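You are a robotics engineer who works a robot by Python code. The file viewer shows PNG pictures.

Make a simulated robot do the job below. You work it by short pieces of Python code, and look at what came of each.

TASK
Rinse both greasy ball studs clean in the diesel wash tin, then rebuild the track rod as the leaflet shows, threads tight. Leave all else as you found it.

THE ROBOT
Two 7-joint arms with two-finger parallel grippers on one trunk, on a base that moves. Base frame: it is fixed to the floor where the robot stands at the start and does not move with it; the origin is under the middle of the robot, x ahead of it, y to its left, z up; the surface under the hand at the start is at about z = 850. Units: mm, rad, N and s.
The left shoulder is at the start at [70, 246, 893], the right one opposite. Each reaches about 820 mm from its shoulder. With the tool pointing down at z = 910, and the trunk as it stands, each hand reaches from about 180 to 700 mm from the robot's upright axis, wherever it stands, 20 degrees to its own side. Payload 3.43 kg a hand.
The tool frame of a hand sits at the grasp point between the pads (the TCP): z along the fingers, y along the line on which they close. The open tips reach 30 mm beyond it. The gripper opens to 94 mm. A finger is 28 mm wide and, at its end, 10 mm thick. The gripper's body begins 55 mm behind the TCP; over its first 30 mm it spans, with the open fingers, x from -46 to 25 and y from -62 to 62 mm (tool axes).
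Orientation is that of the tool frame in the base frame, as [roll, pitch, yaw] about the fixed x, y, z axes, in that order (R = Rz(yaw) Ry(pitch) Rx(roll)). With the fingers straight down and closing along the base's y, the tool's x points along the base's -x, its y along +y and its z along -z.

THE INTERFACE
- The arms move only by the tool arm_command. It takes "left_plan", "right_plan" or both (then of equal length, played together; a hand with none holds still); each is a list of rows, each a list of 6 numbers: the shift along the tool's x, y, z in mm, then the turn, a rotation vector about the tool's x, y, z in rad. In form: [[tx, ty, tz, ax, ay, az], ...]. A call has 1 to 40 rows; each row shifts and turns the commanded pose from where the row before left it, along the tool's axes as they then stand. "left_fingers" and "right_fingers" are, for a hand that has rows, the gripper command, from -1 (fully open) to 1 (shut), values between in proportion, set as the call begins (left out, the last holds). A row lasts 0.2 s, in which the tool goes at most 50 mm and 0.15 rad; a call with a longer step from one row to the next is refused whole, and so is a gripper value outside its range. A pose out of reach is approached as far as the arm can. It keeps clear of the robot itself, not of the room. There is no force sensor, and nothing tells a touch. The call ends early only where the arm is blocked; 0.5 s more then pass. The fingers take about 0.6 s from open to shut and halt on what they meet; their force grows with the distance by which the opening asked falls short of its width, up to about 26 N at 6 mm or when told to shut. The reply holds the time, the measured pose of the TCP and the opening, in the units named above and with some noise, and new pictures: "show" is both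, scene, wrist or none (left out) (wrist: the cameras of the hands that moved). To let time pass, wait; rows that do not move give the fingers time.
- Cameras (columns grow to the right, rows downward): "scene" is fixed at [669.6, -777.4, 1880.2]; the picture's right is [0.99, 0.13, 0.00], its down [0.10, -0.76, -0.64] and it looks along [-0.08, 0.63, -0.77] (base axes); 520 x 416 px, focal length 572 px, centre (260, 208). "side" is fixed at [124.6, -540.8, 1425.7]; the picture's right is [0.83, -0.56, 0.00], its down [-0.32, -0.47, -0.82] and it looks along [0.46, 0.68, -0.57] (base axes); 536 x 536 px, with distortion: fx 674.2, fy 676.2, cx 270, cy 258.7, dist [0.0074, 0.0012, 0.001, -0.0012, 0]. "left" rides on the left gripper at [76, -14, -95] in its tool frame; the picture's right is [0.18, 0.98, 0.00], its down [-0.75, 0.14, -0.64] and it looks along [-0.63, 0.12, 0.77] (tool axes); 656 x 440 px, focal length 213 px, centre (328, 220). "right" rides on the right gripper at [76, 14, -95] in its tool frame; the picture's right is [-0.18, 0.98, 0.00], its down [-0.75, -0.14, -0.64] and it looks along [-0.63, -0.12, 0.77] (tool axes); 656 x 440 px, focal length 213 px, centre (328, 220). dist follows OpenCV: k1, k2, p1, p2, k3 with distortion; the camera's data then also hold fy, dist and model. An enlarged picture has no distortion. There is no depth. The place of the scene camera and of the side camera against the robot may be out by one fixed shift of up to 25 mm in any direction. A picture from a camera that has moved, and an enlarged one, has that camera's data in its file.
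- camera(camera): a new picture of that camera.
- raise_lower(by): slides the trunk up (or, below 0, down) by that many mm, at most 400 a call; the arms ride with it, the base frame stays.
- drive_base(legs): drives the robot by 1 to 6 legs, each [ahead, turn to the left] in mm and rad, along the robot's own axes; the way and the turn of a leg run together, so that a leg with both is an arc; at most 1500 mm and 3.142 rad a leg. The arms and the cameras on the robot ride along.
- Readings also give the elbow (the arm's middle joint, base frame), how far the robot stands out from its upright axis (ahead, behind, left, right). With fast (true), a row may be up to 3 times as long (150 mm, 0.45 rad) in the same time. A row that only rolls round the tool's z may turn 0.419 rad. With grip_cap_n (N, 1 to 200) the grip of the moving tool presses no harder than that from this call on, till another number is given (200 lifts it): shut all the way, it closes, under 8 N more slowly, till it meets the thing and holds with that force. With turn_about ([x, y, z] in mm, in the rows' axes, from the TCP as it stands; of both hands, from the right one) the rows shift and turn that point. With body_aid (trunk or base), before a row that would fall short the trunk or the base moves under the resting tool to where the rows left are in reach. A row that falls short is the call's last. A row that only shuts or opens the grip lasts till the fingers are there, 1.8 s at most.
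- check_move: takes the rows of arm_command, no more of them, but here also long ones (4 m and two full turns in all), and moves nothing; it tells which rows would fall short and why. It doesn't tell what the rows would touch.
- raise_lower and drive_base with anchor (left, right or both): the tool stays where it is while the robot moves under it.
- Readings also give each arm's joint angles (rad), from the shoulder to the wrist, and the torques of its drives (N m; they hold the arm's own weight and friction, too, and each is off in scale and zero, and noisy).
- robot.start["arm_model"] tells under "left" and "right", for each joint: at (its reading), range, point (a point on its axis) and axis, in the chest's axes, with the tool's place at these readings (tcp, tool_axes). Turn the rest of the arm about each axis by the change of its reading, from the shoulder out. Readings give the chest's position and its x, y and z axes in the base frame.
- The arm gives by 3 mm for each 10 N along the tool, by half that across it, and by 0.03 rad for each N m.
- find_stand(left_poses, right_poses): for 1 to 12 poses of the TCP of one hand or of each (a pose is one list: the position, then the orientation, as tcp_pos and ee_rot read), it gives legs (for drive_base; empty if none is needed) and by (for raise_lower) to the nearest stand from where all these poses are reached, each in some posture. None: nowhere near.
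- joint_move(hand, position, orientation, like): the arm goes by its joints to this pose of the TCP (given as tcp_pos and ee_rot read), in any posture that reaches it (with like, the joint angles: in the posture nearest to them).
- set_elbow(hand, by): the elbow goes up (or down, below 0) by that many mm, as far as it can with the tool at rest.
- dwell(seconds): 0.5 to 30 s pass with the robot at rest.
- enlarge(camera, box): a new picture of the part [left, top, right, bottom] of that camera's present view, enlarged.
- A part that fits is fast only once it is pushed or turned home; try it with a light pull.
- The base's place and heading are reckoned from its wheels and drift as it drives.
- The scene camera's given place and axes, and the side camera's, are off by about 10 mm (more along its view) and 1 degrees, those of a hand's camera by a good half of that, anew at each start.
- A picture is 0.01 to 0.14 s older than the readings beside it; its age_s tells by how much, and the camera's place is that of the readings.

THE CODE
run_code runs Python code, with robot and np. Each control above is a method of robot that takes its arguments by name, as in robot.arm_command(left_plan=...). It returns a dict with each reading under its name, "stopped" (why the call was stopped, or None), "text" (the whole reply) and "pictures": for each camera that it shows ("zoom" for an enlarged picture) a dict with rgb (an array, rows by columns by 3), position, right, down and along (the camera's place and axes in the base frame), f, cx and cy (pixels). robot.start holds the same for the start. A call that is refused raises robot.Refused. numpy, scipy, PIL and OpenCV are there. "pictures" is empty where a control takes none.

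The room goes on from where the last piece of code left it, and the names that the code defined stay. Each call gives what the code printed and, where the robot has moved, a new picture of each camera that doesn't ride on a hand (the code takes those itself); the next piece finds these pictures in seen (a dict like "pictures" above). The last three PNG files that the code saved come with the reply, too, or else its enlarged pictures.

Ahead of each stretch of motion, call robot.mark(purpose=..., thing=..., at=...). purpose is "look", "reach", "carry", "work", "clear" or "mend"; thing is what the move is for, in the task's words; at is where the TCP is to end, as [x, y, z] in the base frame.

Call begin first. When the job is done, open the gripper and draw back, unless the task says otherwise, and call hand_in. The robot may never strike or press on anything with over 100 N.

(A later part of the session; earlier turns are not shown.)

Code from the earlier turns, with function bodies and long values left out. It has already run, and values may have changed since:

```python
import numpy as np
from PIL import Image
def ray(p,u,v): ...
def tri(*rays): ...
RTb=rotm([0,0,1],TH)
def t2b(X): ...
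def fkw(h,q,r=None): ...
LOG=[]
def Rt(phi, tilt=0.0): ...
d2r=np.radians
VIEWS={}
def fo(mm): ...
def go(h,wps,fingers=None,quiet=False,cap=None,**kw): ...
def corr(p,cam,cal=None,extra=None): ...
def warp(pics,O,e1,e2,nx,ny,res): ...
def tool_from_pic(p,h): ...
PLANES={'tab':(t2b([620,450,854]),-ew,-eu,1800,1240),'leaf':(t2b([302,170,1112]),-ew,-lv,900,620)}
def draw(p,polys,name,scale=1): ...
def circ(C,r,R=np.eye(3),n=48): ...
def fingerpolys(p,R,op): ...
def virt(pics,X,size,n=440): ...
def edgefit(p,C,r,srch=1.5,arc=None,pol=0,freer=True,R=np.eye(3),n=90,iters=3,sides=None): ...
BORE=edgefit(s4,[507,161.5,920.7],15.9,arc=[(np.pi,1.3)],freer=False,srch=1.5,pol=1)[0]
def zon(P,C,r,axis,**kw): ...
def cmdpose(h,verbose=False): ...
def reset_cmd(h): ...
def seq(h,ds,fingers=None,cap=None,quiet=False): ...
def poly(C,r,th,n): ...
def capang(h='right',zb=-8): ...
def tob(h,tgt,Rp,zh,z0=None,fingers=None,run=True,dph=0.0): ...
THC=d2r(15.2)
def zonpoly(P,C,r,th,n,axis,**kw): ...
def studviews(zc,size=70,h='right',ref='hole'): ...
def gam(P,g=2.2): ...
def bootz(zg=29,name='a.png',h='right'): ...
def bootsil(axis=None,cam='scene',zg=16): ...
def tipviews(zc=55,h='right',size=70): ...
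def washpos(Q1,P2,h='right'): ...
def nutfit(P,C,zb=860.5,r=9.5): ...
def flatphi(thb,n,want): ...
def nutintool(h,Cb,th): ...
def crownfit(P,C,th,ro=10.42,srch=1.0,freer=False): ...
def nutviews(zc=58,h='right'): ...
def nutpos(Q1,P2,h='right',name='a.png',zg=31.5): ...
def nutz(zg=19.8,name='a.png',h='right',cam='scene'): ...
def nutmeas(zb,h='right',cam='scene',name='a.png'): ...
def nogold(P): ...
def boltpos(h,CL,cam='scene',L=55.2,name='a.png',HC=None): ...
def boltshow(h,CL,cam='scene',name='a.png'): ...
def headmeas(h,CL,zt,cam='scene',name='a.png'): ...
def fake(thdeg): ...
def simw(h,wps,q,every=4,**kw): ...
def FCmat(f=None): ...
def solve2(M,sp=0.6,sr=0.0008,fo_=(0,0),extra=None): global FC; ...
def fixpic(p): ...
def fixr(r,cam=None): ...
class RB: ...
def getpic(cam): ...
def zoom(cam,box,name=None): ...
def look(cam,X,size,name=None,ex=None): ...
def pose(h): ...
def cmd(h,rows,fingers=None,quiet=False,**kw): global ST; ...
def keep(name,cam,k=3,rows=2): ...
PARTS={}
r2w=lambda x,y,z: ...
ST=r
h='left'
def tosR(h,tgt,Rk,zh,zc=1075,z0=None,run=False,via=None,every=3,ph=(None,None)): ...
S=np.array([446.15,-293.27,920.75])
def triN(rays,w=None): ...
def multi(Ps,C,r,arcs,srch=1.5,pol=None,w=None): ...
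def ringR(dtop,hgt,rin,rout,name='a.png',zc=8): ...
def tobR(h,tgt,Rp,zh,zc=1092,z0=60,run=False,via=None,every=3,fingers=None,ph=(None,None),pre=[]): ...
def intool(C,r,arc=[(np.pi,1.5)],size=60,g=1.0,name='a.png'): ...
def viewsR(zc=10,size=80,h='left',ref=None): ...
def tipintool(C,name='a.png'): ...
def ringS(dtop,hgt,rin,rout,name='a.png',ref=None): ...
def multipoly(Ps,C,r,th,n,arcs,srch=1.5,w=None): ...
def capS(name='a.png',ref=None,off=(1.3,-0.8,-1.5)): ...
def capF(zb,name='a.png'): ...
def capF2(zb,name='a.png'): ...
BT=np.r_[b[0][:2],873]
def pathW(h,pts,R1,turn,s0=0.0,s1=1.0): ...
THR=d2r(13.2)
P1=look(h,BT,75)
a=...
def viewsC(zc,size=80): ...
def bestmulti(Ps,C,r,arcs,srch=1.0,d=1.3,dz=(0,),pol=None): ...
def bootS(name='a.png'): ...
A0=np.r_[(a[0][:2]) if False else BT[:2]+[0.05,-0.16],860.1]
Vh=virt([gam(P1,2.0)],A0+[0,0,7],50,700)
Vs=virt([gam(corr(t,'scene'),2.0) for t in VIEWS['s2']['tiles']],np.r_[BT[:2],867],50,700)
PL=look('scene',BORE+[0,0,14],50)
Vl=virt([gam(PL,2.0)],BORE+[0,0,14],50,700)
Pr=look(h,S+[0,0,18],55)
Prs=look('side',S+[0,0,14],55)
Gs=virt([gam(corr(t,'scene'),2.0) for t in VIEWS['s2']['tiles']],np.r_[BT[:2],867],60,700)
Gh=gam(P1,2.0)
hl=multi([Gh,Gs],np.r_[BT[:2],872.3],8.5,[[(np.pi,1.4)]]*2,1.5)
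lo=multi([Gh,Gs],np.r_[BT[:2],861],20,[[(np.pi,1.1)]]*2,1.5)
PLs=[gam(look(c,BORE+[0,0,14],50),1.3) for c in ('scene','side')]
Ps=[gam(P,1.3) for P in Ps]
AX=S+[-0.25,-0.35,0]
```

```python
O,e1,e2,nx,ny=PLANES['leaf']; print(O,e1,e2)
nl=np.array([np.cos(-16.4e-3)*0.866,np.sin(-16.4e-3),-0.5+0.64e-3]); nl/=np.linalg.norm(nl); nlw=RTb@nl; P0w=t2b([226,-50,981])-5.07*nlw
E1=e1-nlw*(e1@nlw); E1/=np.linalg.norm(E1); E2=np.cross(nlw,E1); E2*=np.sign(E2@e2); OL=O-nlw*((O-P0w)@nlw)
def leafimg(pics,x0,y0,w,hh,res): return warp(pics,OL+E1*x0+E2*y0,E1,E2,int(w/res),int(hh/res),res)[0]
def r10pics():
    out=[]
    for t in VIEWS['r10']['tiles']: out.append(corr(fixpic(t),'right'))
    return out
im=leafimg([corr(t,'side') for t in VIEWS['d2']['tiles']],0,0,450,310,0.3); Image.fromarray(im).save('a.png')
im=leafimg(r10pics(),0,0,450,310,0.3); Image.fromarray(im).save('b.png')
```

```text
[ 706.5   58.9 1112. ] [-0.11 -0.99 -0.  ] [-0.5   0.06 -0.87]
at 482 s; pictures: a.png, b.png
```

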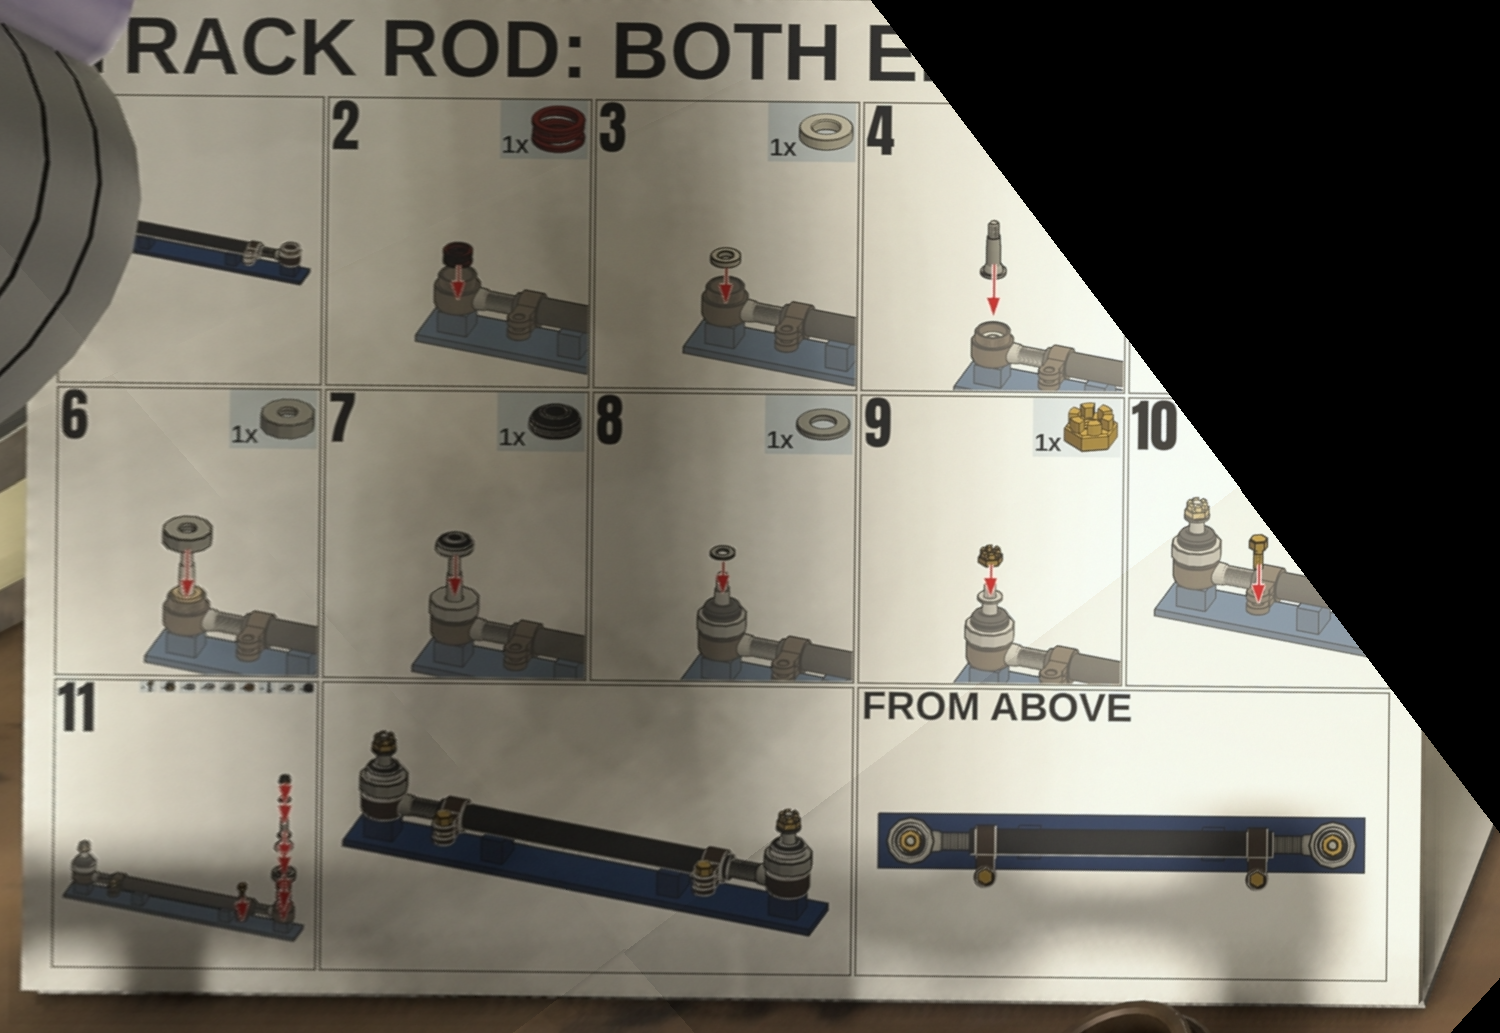

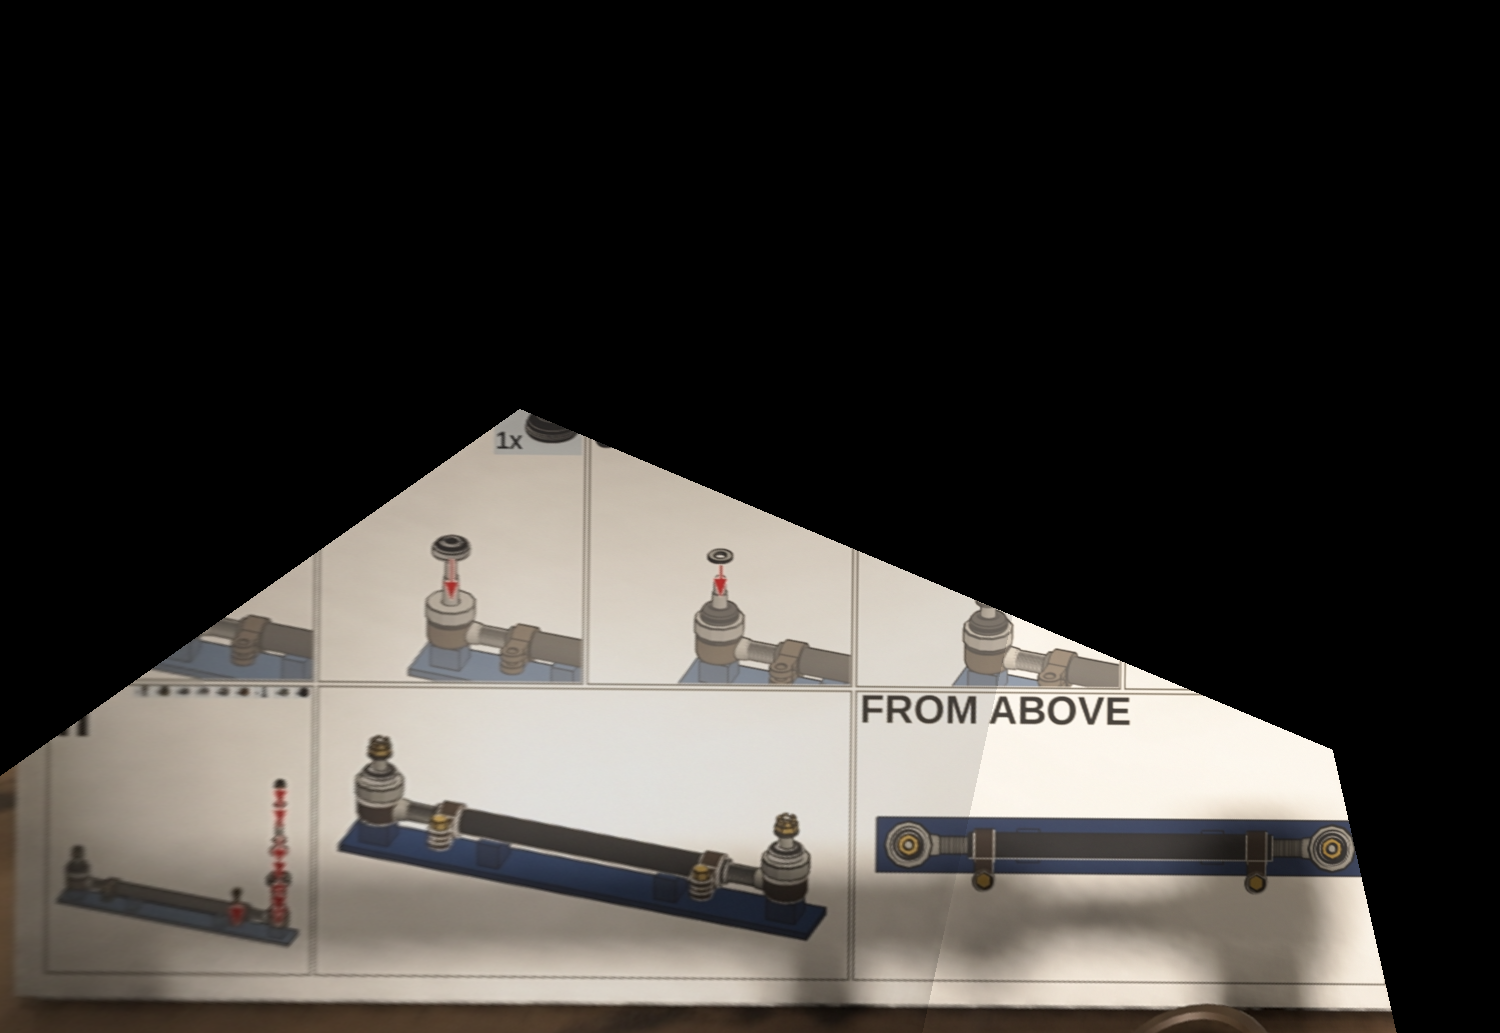

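```python
Xc=OL+E1*359+E2*162; ims=[]
for c in ('side','scene','left'):
    try:
        Pq=look(c,Xc,30); ims.append(leafimg([Pq],347,145,26,36,0.04))
    except Exception as e: print(c,e)
LI=ims; Image.fromarray(np.hstack(ims)).save('a.png'); print(ims[0].shape)
```

```text
(900, 650, 3)
at 482 s; pictures: a.png
```

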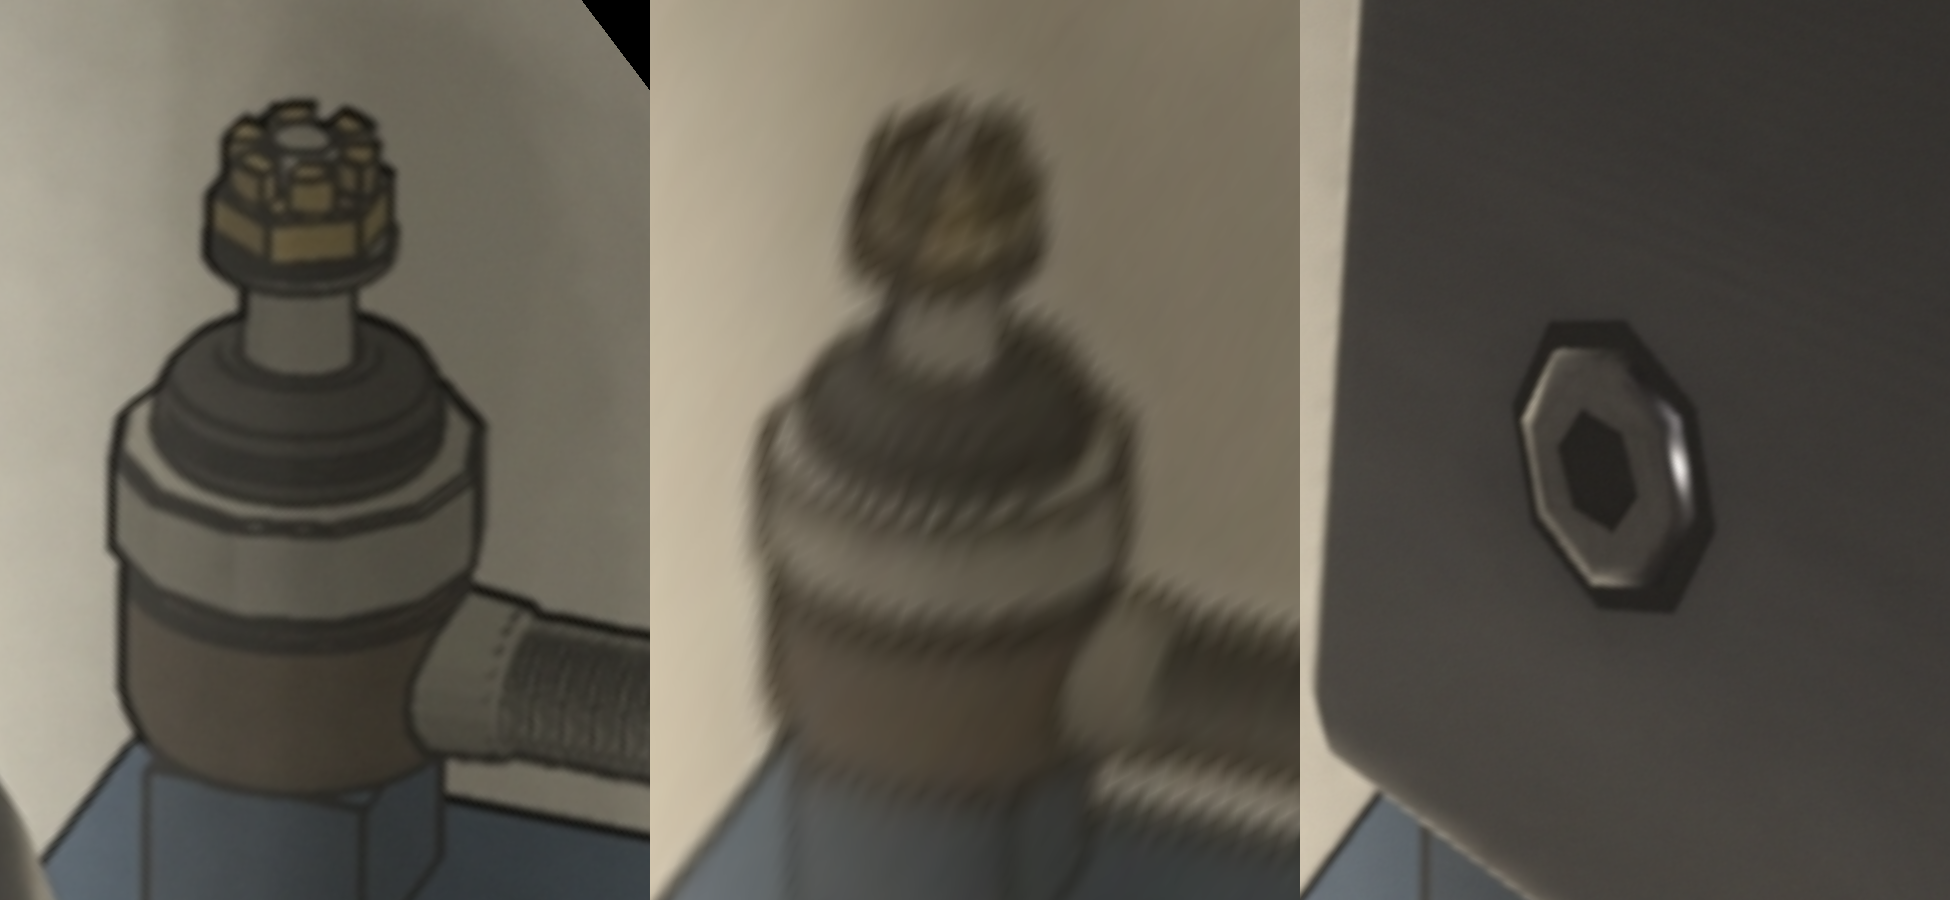

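```python
z=0
for i in range(70,81):
    rows=np.array(LOG[i][1]); r=LOG[i][3]; z-=rows[:,2].sum(); c,_,_=fkw('right',r['right_joint angles'],r)
    print(i,'f',LOG[i][2],'rows z',np.round(rows[:4,2],1),'cum',round(z,1),'tcp',r['right_tcp_pos'][2],'fk',round(c[2],1),'chest',r['chest position'][2],'open',r['right_opening'],'tq',r['right_joint torques'])
z=0
for l in LOG[-6:]:
    rows=np.array(l[1]); r=l[3]; z-=rows[:,2].sum(); c,_,_=fkw('left',r['left_joint angles'],r)
    print('cum',round(z,1),'tcp',r['left_tcp_pos'][2],'fk',round(c[2],1),'chest',r['chest position'][2],'tq',r['left_joint torques'])
```

```text
70 f None rows z [3. 6. 7. 4.] cum -20.0 tcp 993.3 fk 992.3 chest 1247.5 open 37.8 tq [12.64, 5.03, 2.61, -3.78, 0.05, -0.08, -0.05]
71 f None rows z [1. 3. 6. 8.] cum -55.0 tcp 958.6 fk 959.3 chest 1247.3 open 37.8 tq [11.01, 4.09, 3.09, -1.96, 0.34, 0.26, -0.09]
72 f None rows z [2.  2.5] cum -59.5 tcp 958.4 fk 959.4 chest 1247.5 open 37.8 tq [7.12, 0.96, 2.1, 0.09, 0.33, -0.05, 0.06]
73 f None rows z [-3.  -3.5] cum -53.0 tcp 958.4 fk 958.7 chest 1246.9 open 37.8 tq [12.59, 5.71, 2.75, -2.14, 0.19, 0.38, -0.01]
74 f 0.0 rows z [0] cum -53.0 tcp 960.8 fk 962.0 chest 1247.7 open 46.9 tq [13.31, 4.36, 2.3, -3.61, 0.0, 0.0, -0.02]
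75 f None rows z [-3.] cum -50.0 tcp 962.2 fk 964.0 chest 1247.7 open 46.9 tq [13.17, 5.3, 2.56, -3.22, -0.03, 0.04, -0.05]
76 f 1 rows z [0.  2.  2.5 2.5] cum -57.0 tcp 962.3 fk 963.2 chest 1247.7 open 37.7 tq [5.95, 0.73, 2.08, -0.06, 0.33, -0.49, 0.02]
77 f None rows z [2.  2.5] cum -61.5 tcp 961.5 fk 961.2 chest 1246.8 open 37.9 tq [4.14, 1.11, 1.15, -0.83, 0.18, -0.8, 0.0]
78 f None rows z [-4.5 -4.5] cum -52.5 tcp 961.4 fk 962.1 chest 1247.4 open 37.5 tq [11.66, 4.76, 3.23, -2.58, 0.15, -0.22, -0.01]
79 f 0.021276595744680882 rows z [0] cum -52.5 tcp 960.1 fk 961.6 chest 1247.9 open 45.7 tq [11.94, 5.33, 2.36, -3.18, 0.02, 0.0, -0.11]
80 f 0.19148936170212771 rows z [ -9.8 -23.7 -32.2  -0.3] cum -106.2 tcp 907.0 fk 906.1 chest 1247.1 open 37.3 tq [19.92, -0.81, 4.05, -4.33, -0.05, -0.06, -0.03]
cum 127.4 tcp 1017.64 fk 1018.8 chest 1248.92 tq [10.84, 4.58, 0.43, -4.33, -0.13, -0.02, -0.02]
cum 100.4 tcp 990.45 fk 990.4 chest 1248.92 tq [10.98, 5.4, 0.85, -4.2, -0.02, -0.21, 0.05]
cum 70.4 tcp 961.75 fk 961.5 chest 1249.52 tq [10.72, 2.85, 2.9, -3.26, -0.09, 0.36, 0.0]
cum 63.4 tcp 960.75 fk 961.3 chest 1250.12 tq [5.35, -0.03, 1.53, -2.38, -0.16, 0.81, 0.0]
cum 70.9 tcp 960.65 fk 960.1 chest 1248.32 tq [11.7, 3.35, 2.65, -4.1, -0.11, 0.2, -0.06]
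cum 74.4 tcp 963.45 fk 963.2 chest 1248.72 tq [12.97, 3.64, 2.3, -4.06, -0.32, -0.07, 0.09]
at 482 s; pictures: none, as the robot has not moved
```

```python
reset_cmd(h); robot.mark(purpose='work',thing='rubber boot for the right end',at=[float(S[0]),float(S[1]),959])
p,R=cmdpose(h); r=go(h,[(p+[-0.6,0.2,5],R),(p+[-0.6,0.2,49],R)],v=13,acc=5,blend=2); t_,b_=bootS()
```

```text
t=483.7 left p=[ 443.94 -293.92 1014.15] tab=[  81.7 -210.7 1014.2] phi=-60.2 tilt=[ 0.09 -0.12] open=38.2 q=[ 2.5  -0.01  0.64  2.11 -0.5  -0.69  1.14] psi=21 clr=(90, 380) chestz=1248.82 tq=[11.22  3.82  3.21 -4.57  0.   -0.18 -0.03] stop=None
ref fit [-1.61  1.19  0.  ] 0.96
top [-1.39 -1.4  74.46] ([0.22, 0.22], [0.75, 0.82]) bottom [-1.37 -1.48 62.74] ([0.18, 0.18], [1.0, 0.91]) tcp [-2.76 -0.41 92.29] cmd [-2.21 -0.65 93.4 ]
at 484 s; pictures: scene, side, a.png
```

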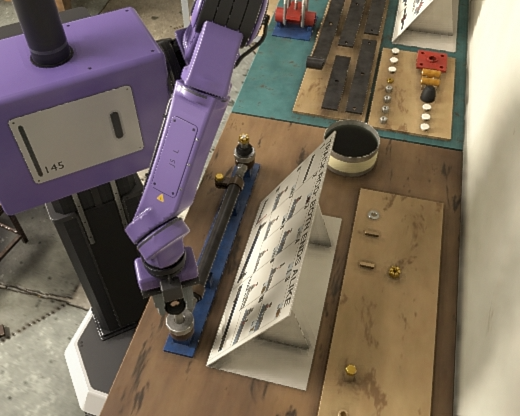

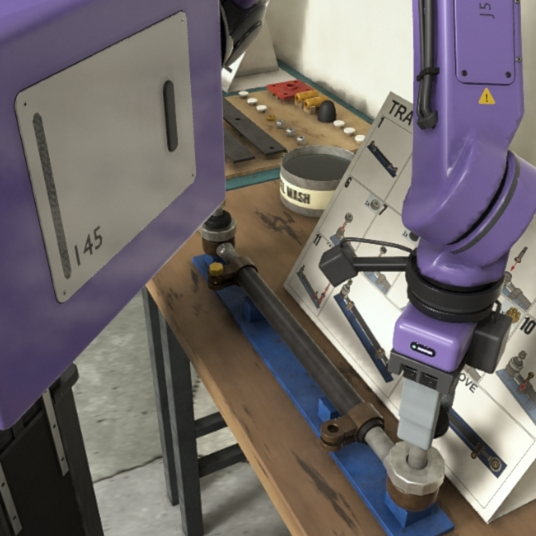

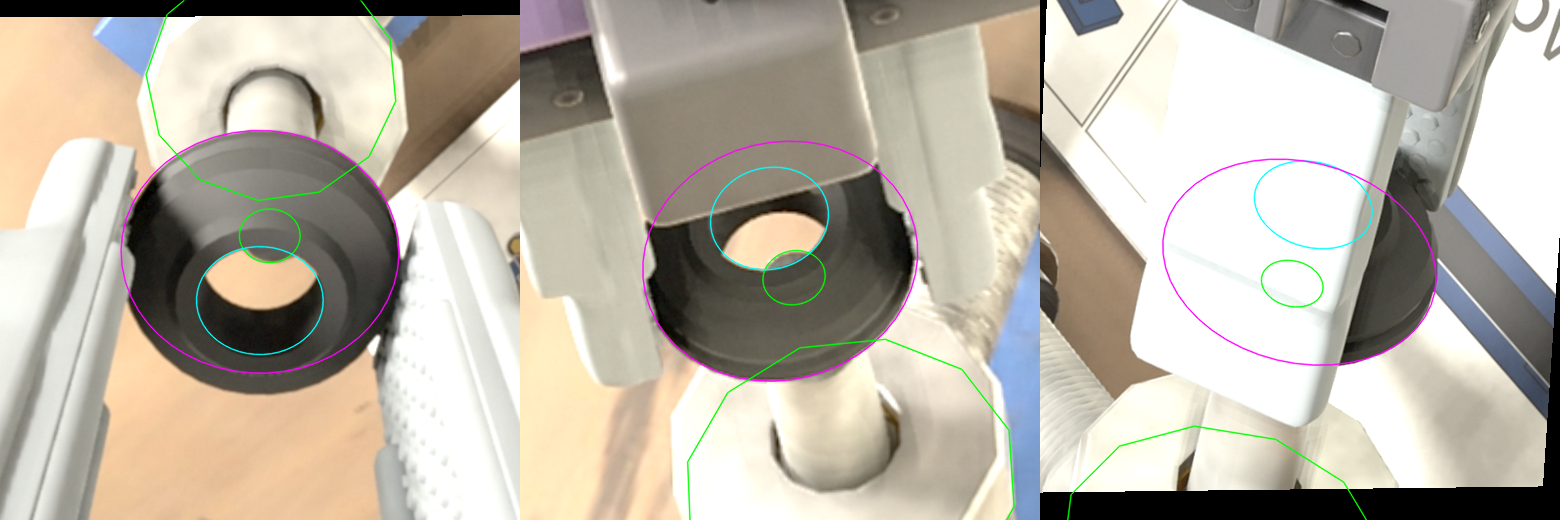

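```python
AXo=np.array([-0.25,-0.3])
for zt in (48,30,16):
    d=AXo-b_[:2]; dz=zt-b_[2]
    r=seq(h,[[d[0],d[1],dz*0.25],[0,0,dz*0.5],[0,0,dz*0.25]],quiet=True); print('tq',r['left_joint torques']); t_,b_=bootS()
```

```text
tq [11.65, 3.47, 3.01, -4.04, -0.17, -0.01, 0.03]
ref fit [-0.76  2.31  0.  ] 0.7
top [ 0.31  0.44 61.29] ([0.29, 0.29], [0.82, 0.35]) bottom [-0.58  0.95 51.27] ([0.01, 0.01], [0.82, 1.0]) tcp [-1.43  1.31 78.9 ] cmd [-1.52  0.99 78.78]
tq [11.96, 3.81, 1.67, -4.91, -0.35, -0.13, -0.04]
ref fit [-2.04  1.2   0.  ] 0.82
top [ 0.45 -0.74 40.33] ([0.09, 0.09], [0.65, 0.55]) bottom [ 0.16 -0.17 28.93] ([0.05, 0.05], [0.82, 0.82]) tcp [-1.47  0.65 56.47] cmd [-1.29  0.21 57.2 ]
tq [11.91, 3.17, 2.22, -5.17, -0.28, 0.28, 0.03]
ref fit [-1.52  1.84  0.  ] 0.83
top [-0.01 -1.19 25.49] ([0.18, 0.18], [0.72, 0.72]) bottom [ 0.01 -0.86 13.12] ([0.1, 0.1], [0.82, 0.77]) tcp [-1.71 -0.01 43.31] cmd [-1.75 -0.05 44.03]
at 487 s; pictures: scene, side, a.png
```

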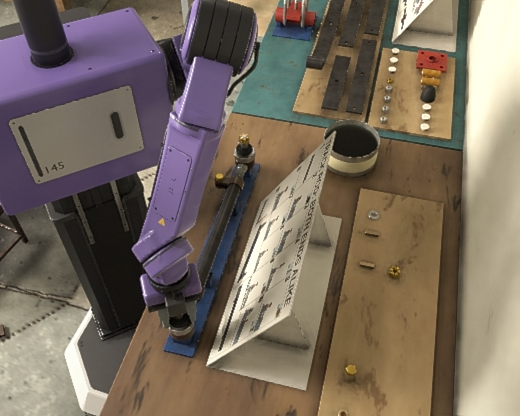

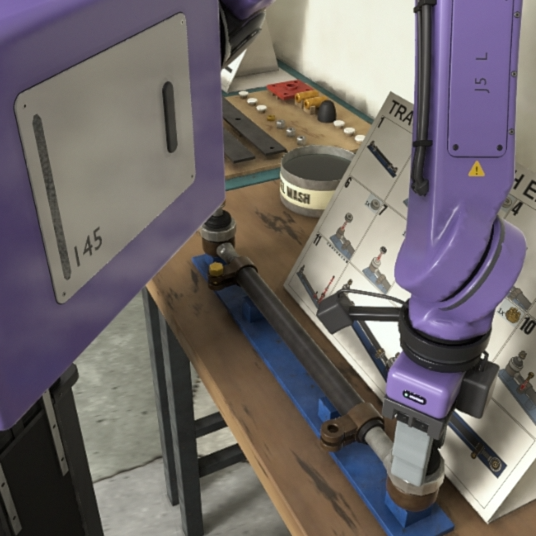

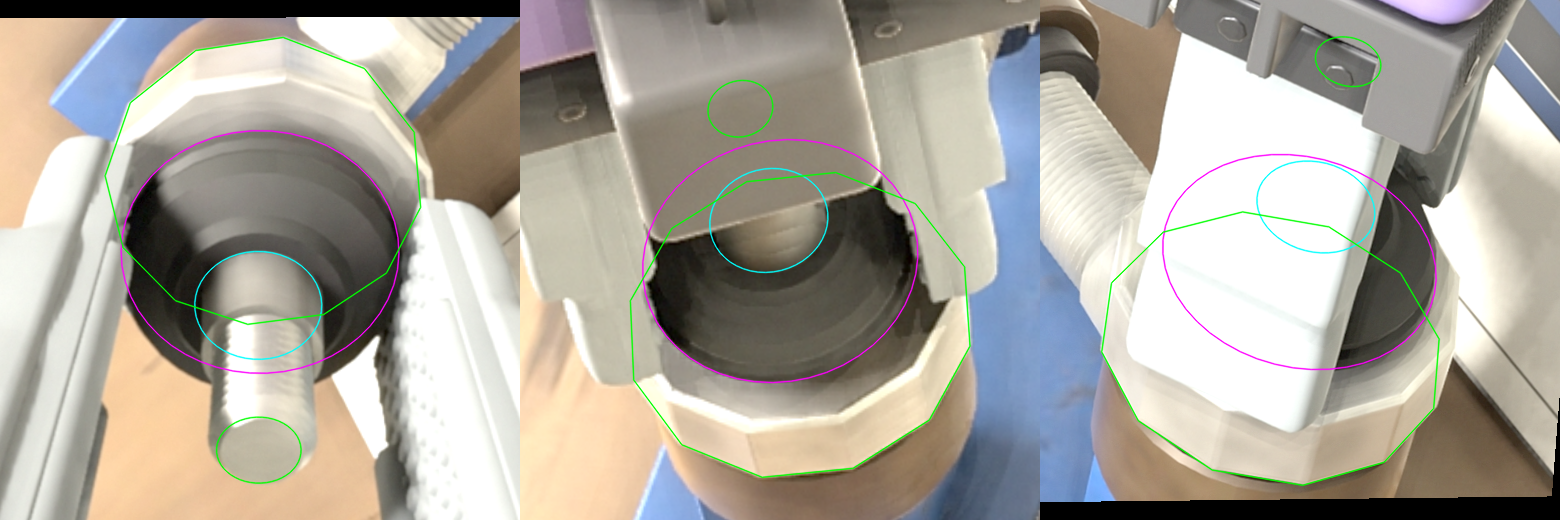

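```python
r=seq(h,[[-0.3,0.7,-1.2],[0,0,-2.5],[0,0,-3.5],[0,0,-3.5]]); t_,b_=bootS()
def tipsR():
    p,R=pose(h); op=ST['left_opening']; return p,R,op
Pq=look('side',S+[0,0,12],60); Pw=look('scene',S+[0,0,12],70)
Image.fromarray(np.hstack([virt([Pq],S+[0,0,12],65,650)['rgb'],virt([gam(Pw,1.3)],S+[0,0,12],65,650)['rgb']])).save('b.png')
```

```text
t=487.9 left p=[ 445.9  -292.19  960.65] tab=[  83.5 -208.7  960.6] phi=-60.0 tilt=[ 0.32 -0.35] open=38.2 q=[ 2.39 -0.12  0.56  2.07 -0.6  -0.54  1.15] psi=18 clr=(62, 390) chestz=1248.52 tq=[ 6.21  0.51  2.77 -1.35  0.17  0.62  0.05] stop=None
ref fit [-1.76  1.54  0.  ] 0.83
top [-0.01 -0.52 23.29] ([0.29, 0.29], [0.53, 0.88]) bottom [ 0.16  0.02 10.25] ([0.01, 0.01], [0.91, 0.68]) tcp [-1.03  0.6  39.94] cmd [-1.66  0.72 34.64]
at 488 s; pictures: scene, side, a.png, b.png
```

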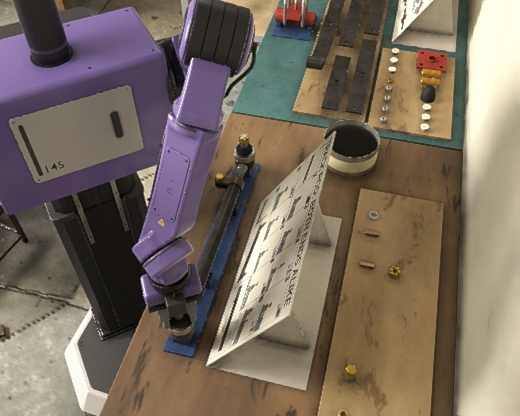

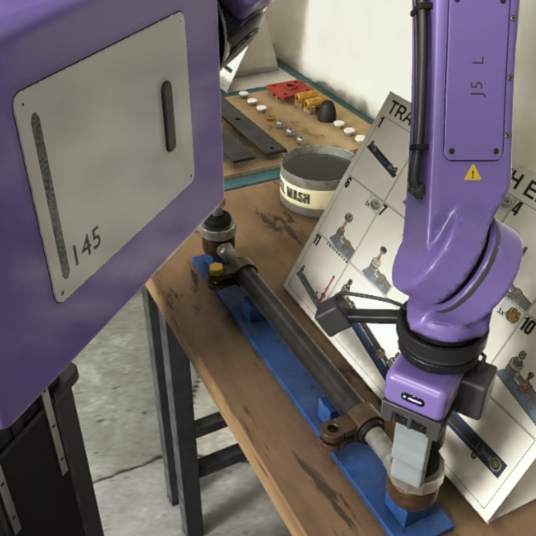

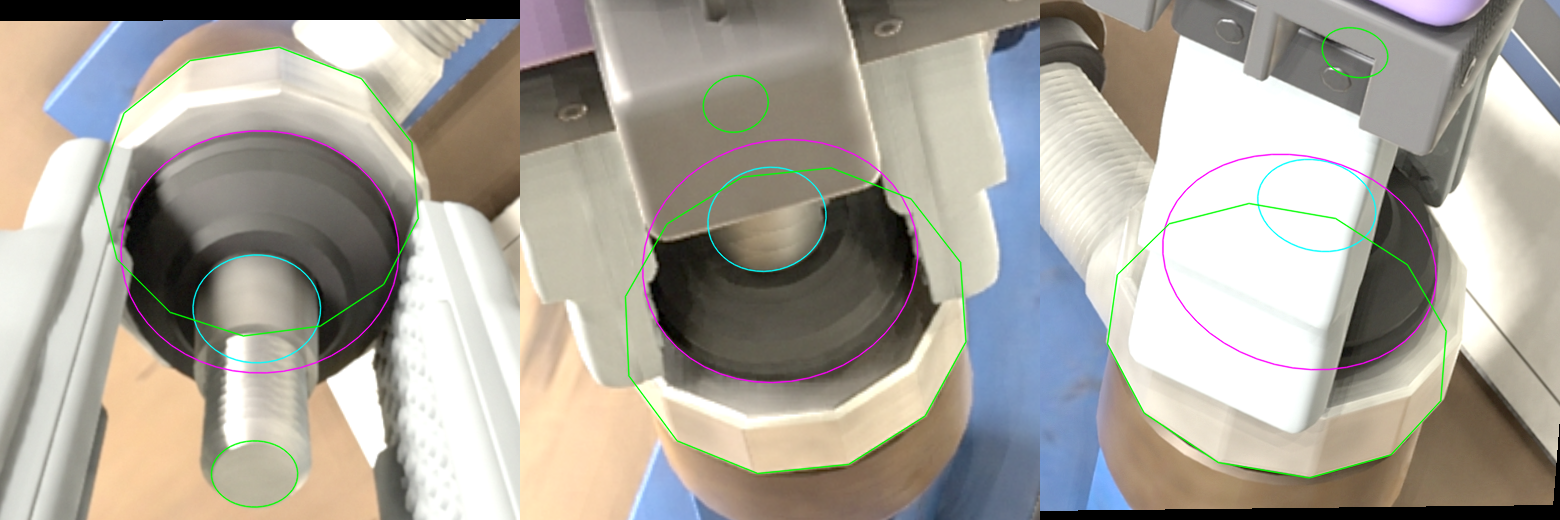

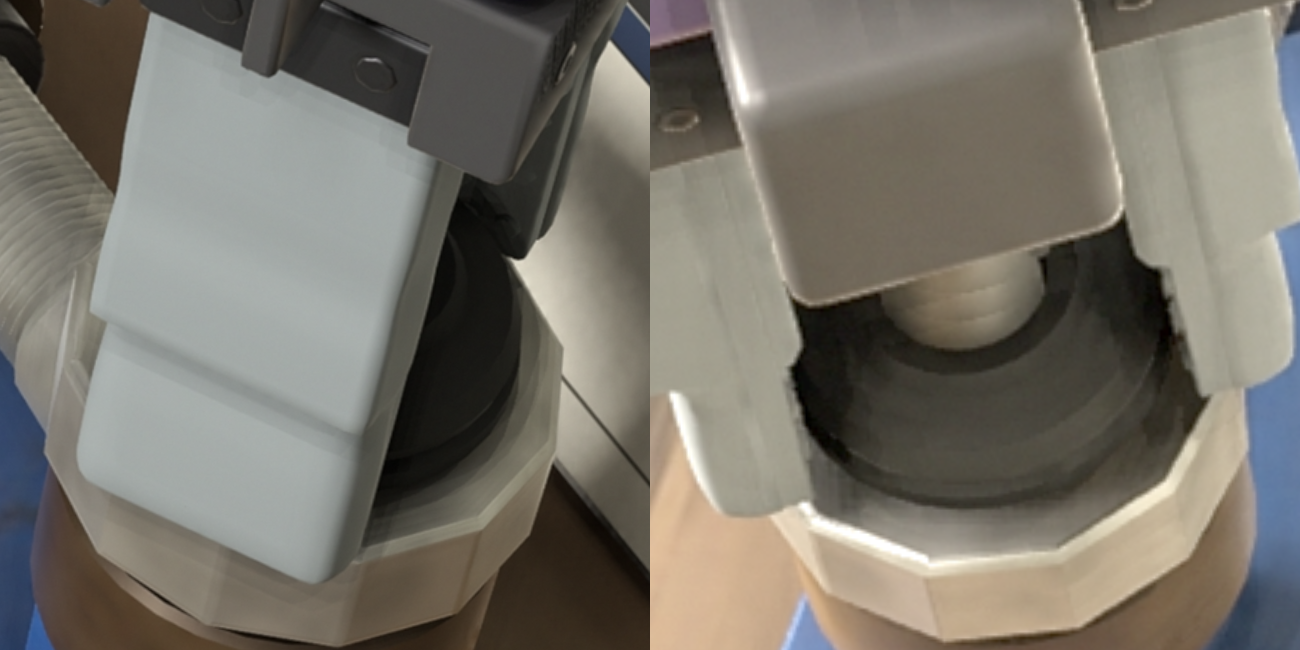

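```python
Vd=virt([Pq],S+[0,0,12],65,650); Vw=virt([Pw],S+[0,0,12],65,650)
X,e=tri(ray(Vd,361,556),ray(Vw,158,501)); print('tip corner',X-S,e)
Ps=viewsC(12); pp,Rr=tool_from_pic(Ps[0]['raw'],h); op=ST['left_opening']
o=np.array(Ps[0]['position'])-np.array(corr(Ps[0]['raw'],h)['position']); print('tips by the hand picture',pp+o+Rr@[0,0,30]-S,pp-S,o)
Vh=virt([gam(Ps[0],1.3)],S+[0,0,12],70,650)
ims=[draw(V,fingerpolys(X-Rr@[-13.7,-(op/2+0.9),30],Rr,op+1.8)+[(poly(S+[0,0,8.1],24.2,THR,12),(255,0,0))],'tmp.jpg') for V in (Vd,Vw,Vh)]
Image.fromarray(np.hstack(ims)).save('a.png'); print('tcp from corner',X-Rr@[-13.7,-(op/2+0.9),30]-S)
```

```text
tip corner [-13.83 -20.84   8.26] [1.0, 1.0]
ref fit [-1.79  1.52  0.  ] 0.83
tips by the hand picture [ 0.23  0.19 10.86] [-1.52  1.41 39.96] [ 1.53 -1.15  0.9 ]
tcp from corner [-1.13 -0.25 38.3 ]
at 488 s; pictures: a.png
```

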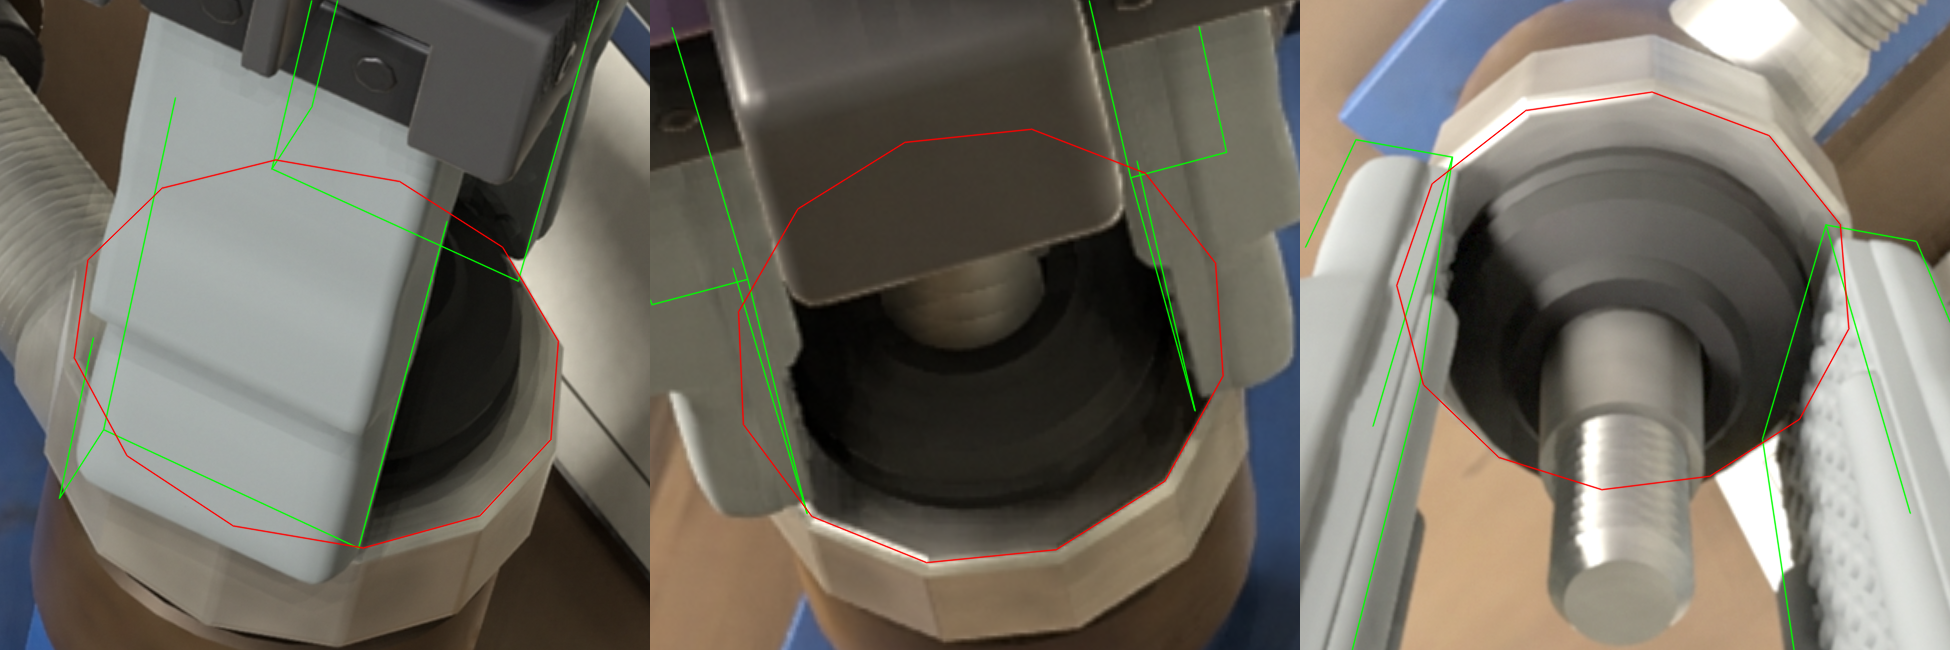

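```python
r=seq(h,[[0,0,4],[0,0,3.5],[0,0,2.5]]); t_,b_=bootS()
```

```text
t=488.7 left p=[ 445.99 -292.39  960.75] tab=[  83.6 -208.9  960.8] phi=-60.1 tilt=[0.15 0.17] open=38.2 q=[ 2.39 -0.11  0.57  2.08 -0.59 -0.55  1.15] psi=18 clr=(63, 387) chestz=1248.32 tq=[14.98  5.18  4.42 -5.57 -0.06  0.24 -0.07] stop=None
ref fit [-1.69  1.04  0.  ] 0.76
top [ 0.04 -0.43 23.22] ([0.2, 0.2], [0.6, 0.8]) bottom [ 0.29  0.07 10.25] ([0.0, 0.0], [0.91, 0.64]) tcp [-0.93  0.8  40.13] cmd [-1.41  0.76 43.87]
at 489 s; pictures: scene, side, a.png
```

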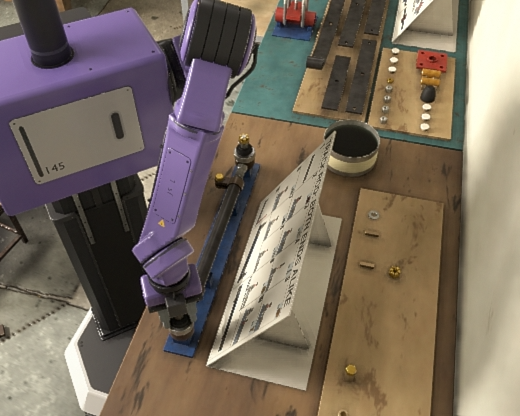

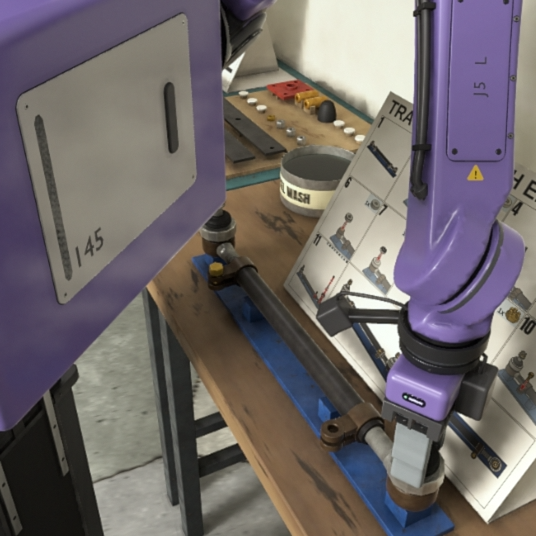

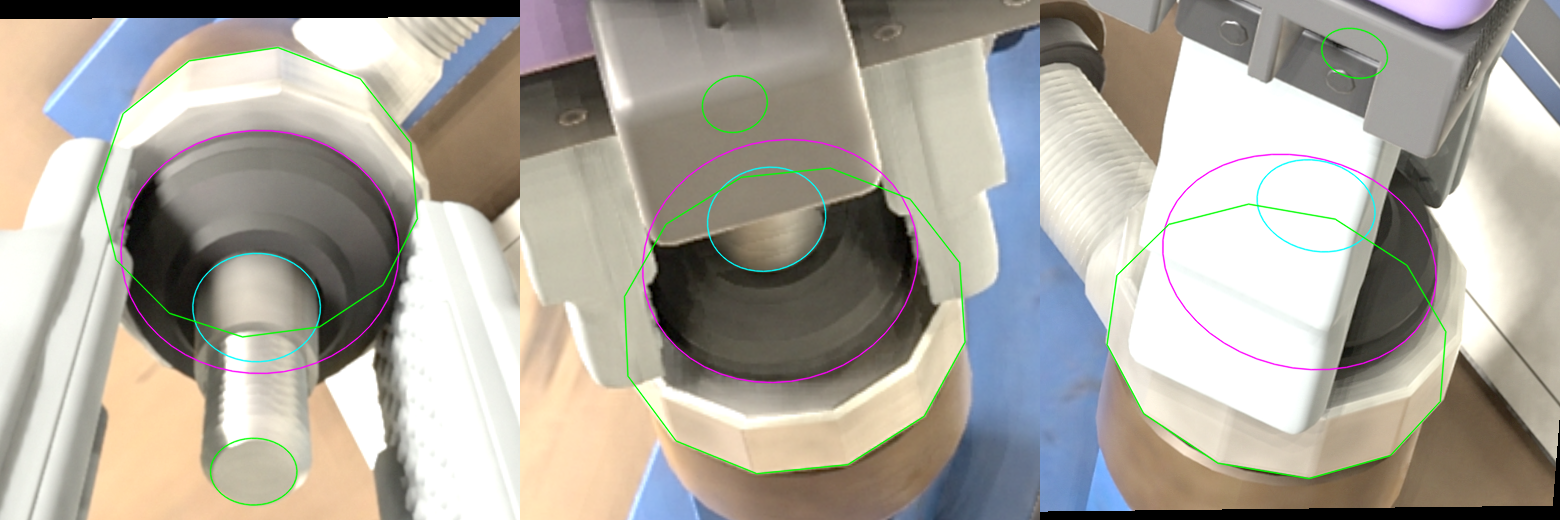

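```python
G=gam(look('scene',S+[0,0,12],65),1.6); print('scene only, now',max((zon(G,S+[0,0,z],20,S+[-0.3,-0.2,0],arc=[(np.pi,0.8)],srch=1.0) for z in (8.5,9.5,10.5,11.5)),key=lambda a:a[2]))
p,R=pose(h); robot.mark(purpose='clear',thing='rubber boot for the right end',at=[float(p[0]),float(p[1]),float(p[2])+3])
r=cmd(h,[[0]*6],fo(50)); reset_cmd(h)
WS=PARTS['w']; robot.mark(purpose='reach',thing='washer for the right end',at=[float(WS[0]),float(WS[1]),889.5])
r=tobR(h,WS,Rt(d2r(-60)),906,run=True,every=0,z0=78); cmdpose(h,True)
P1=look(h,WS,60); a=max((edgefit(P1,WS+[dx,dy,0],12.6,arc=[(0,1.6)],srch=1.2,freer=False) for dx in (-2,0) for dy in (0,2)),key=lambda a:a[2]); c_=edgefit(P1,a[0],6.5,arc=[(np.pi,1.5)],srch=1.0); print(a[0]-WS,a[1:],c_[0]-WS,c_[1:])
draw(P1,[(circ(*a[:2]),(0,255,255)),(circ(*c_[:2]),(0,255,0))],'a.png')
BV={}
for nm,A in (('L',BORE),('R',S)):
    for c in ('scene','side'): BV[nm,c]=look(c,A+[0,0,12],60)
Image.fromarray(np.hstack([virt([gam(BV[k],1.5)],(BORE if k[0]=='L' else S)+[0,0,12],62,480)['rgb'] for k in BV])).save('b.png')
```

```text
scene only, now (931.02, array([0.56, 0.23]), 0.64)
t=489.7 left p=[ 444.73 -294.25  964.45] tab=[  82.5 -210.9  964.4] phi=-60.1 tilt=[0.15 0.05] open=50.2 q=[ 2.4  -0.11  0.57  2.07 -0.59 -0.55  1.14] psi=18 clr=(63, 387) chestz=1248.02 tq=[11.49  3.58  2.62 -3.68 -0.1  -0.05  0.01] stop=None
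  sim 26 [414. 180. 906.] psi 12 [ 2.72  0.84 -0.77  1.95 -0.52 -0.41 -0.53] (61, 129) err 0.0
  worst clear [36, 119] limit margin 0.02
  27 rows; every row is in reach
t=495.7 left p=[819.94  58.08 904.12] tab=[414.8 182.2 904.1] phi=-59.9 tilt=[-0.15 -0.  ] open=50.2 q=[ 2.66  0.81 -0.76  1.95 -0.36 -0.38 -0.68] psi=9 clr=(61, 128) chestz=1248.62 tq=[  7.76 -12.01   1.07  -3.13  -0.15  -0.04   0.02] stop=None
actual-cmd [-0.46 -0.17  0.05] [ 0.46 -0.59  0.41]
[-0.63  2.06  0.  ] (12.6, 1.0) [-0.51  2.02  0.  ] (np.float64(6.173435604084048), 1.0)
at 496 s; pictures: scene, side, a.png, b.png
```

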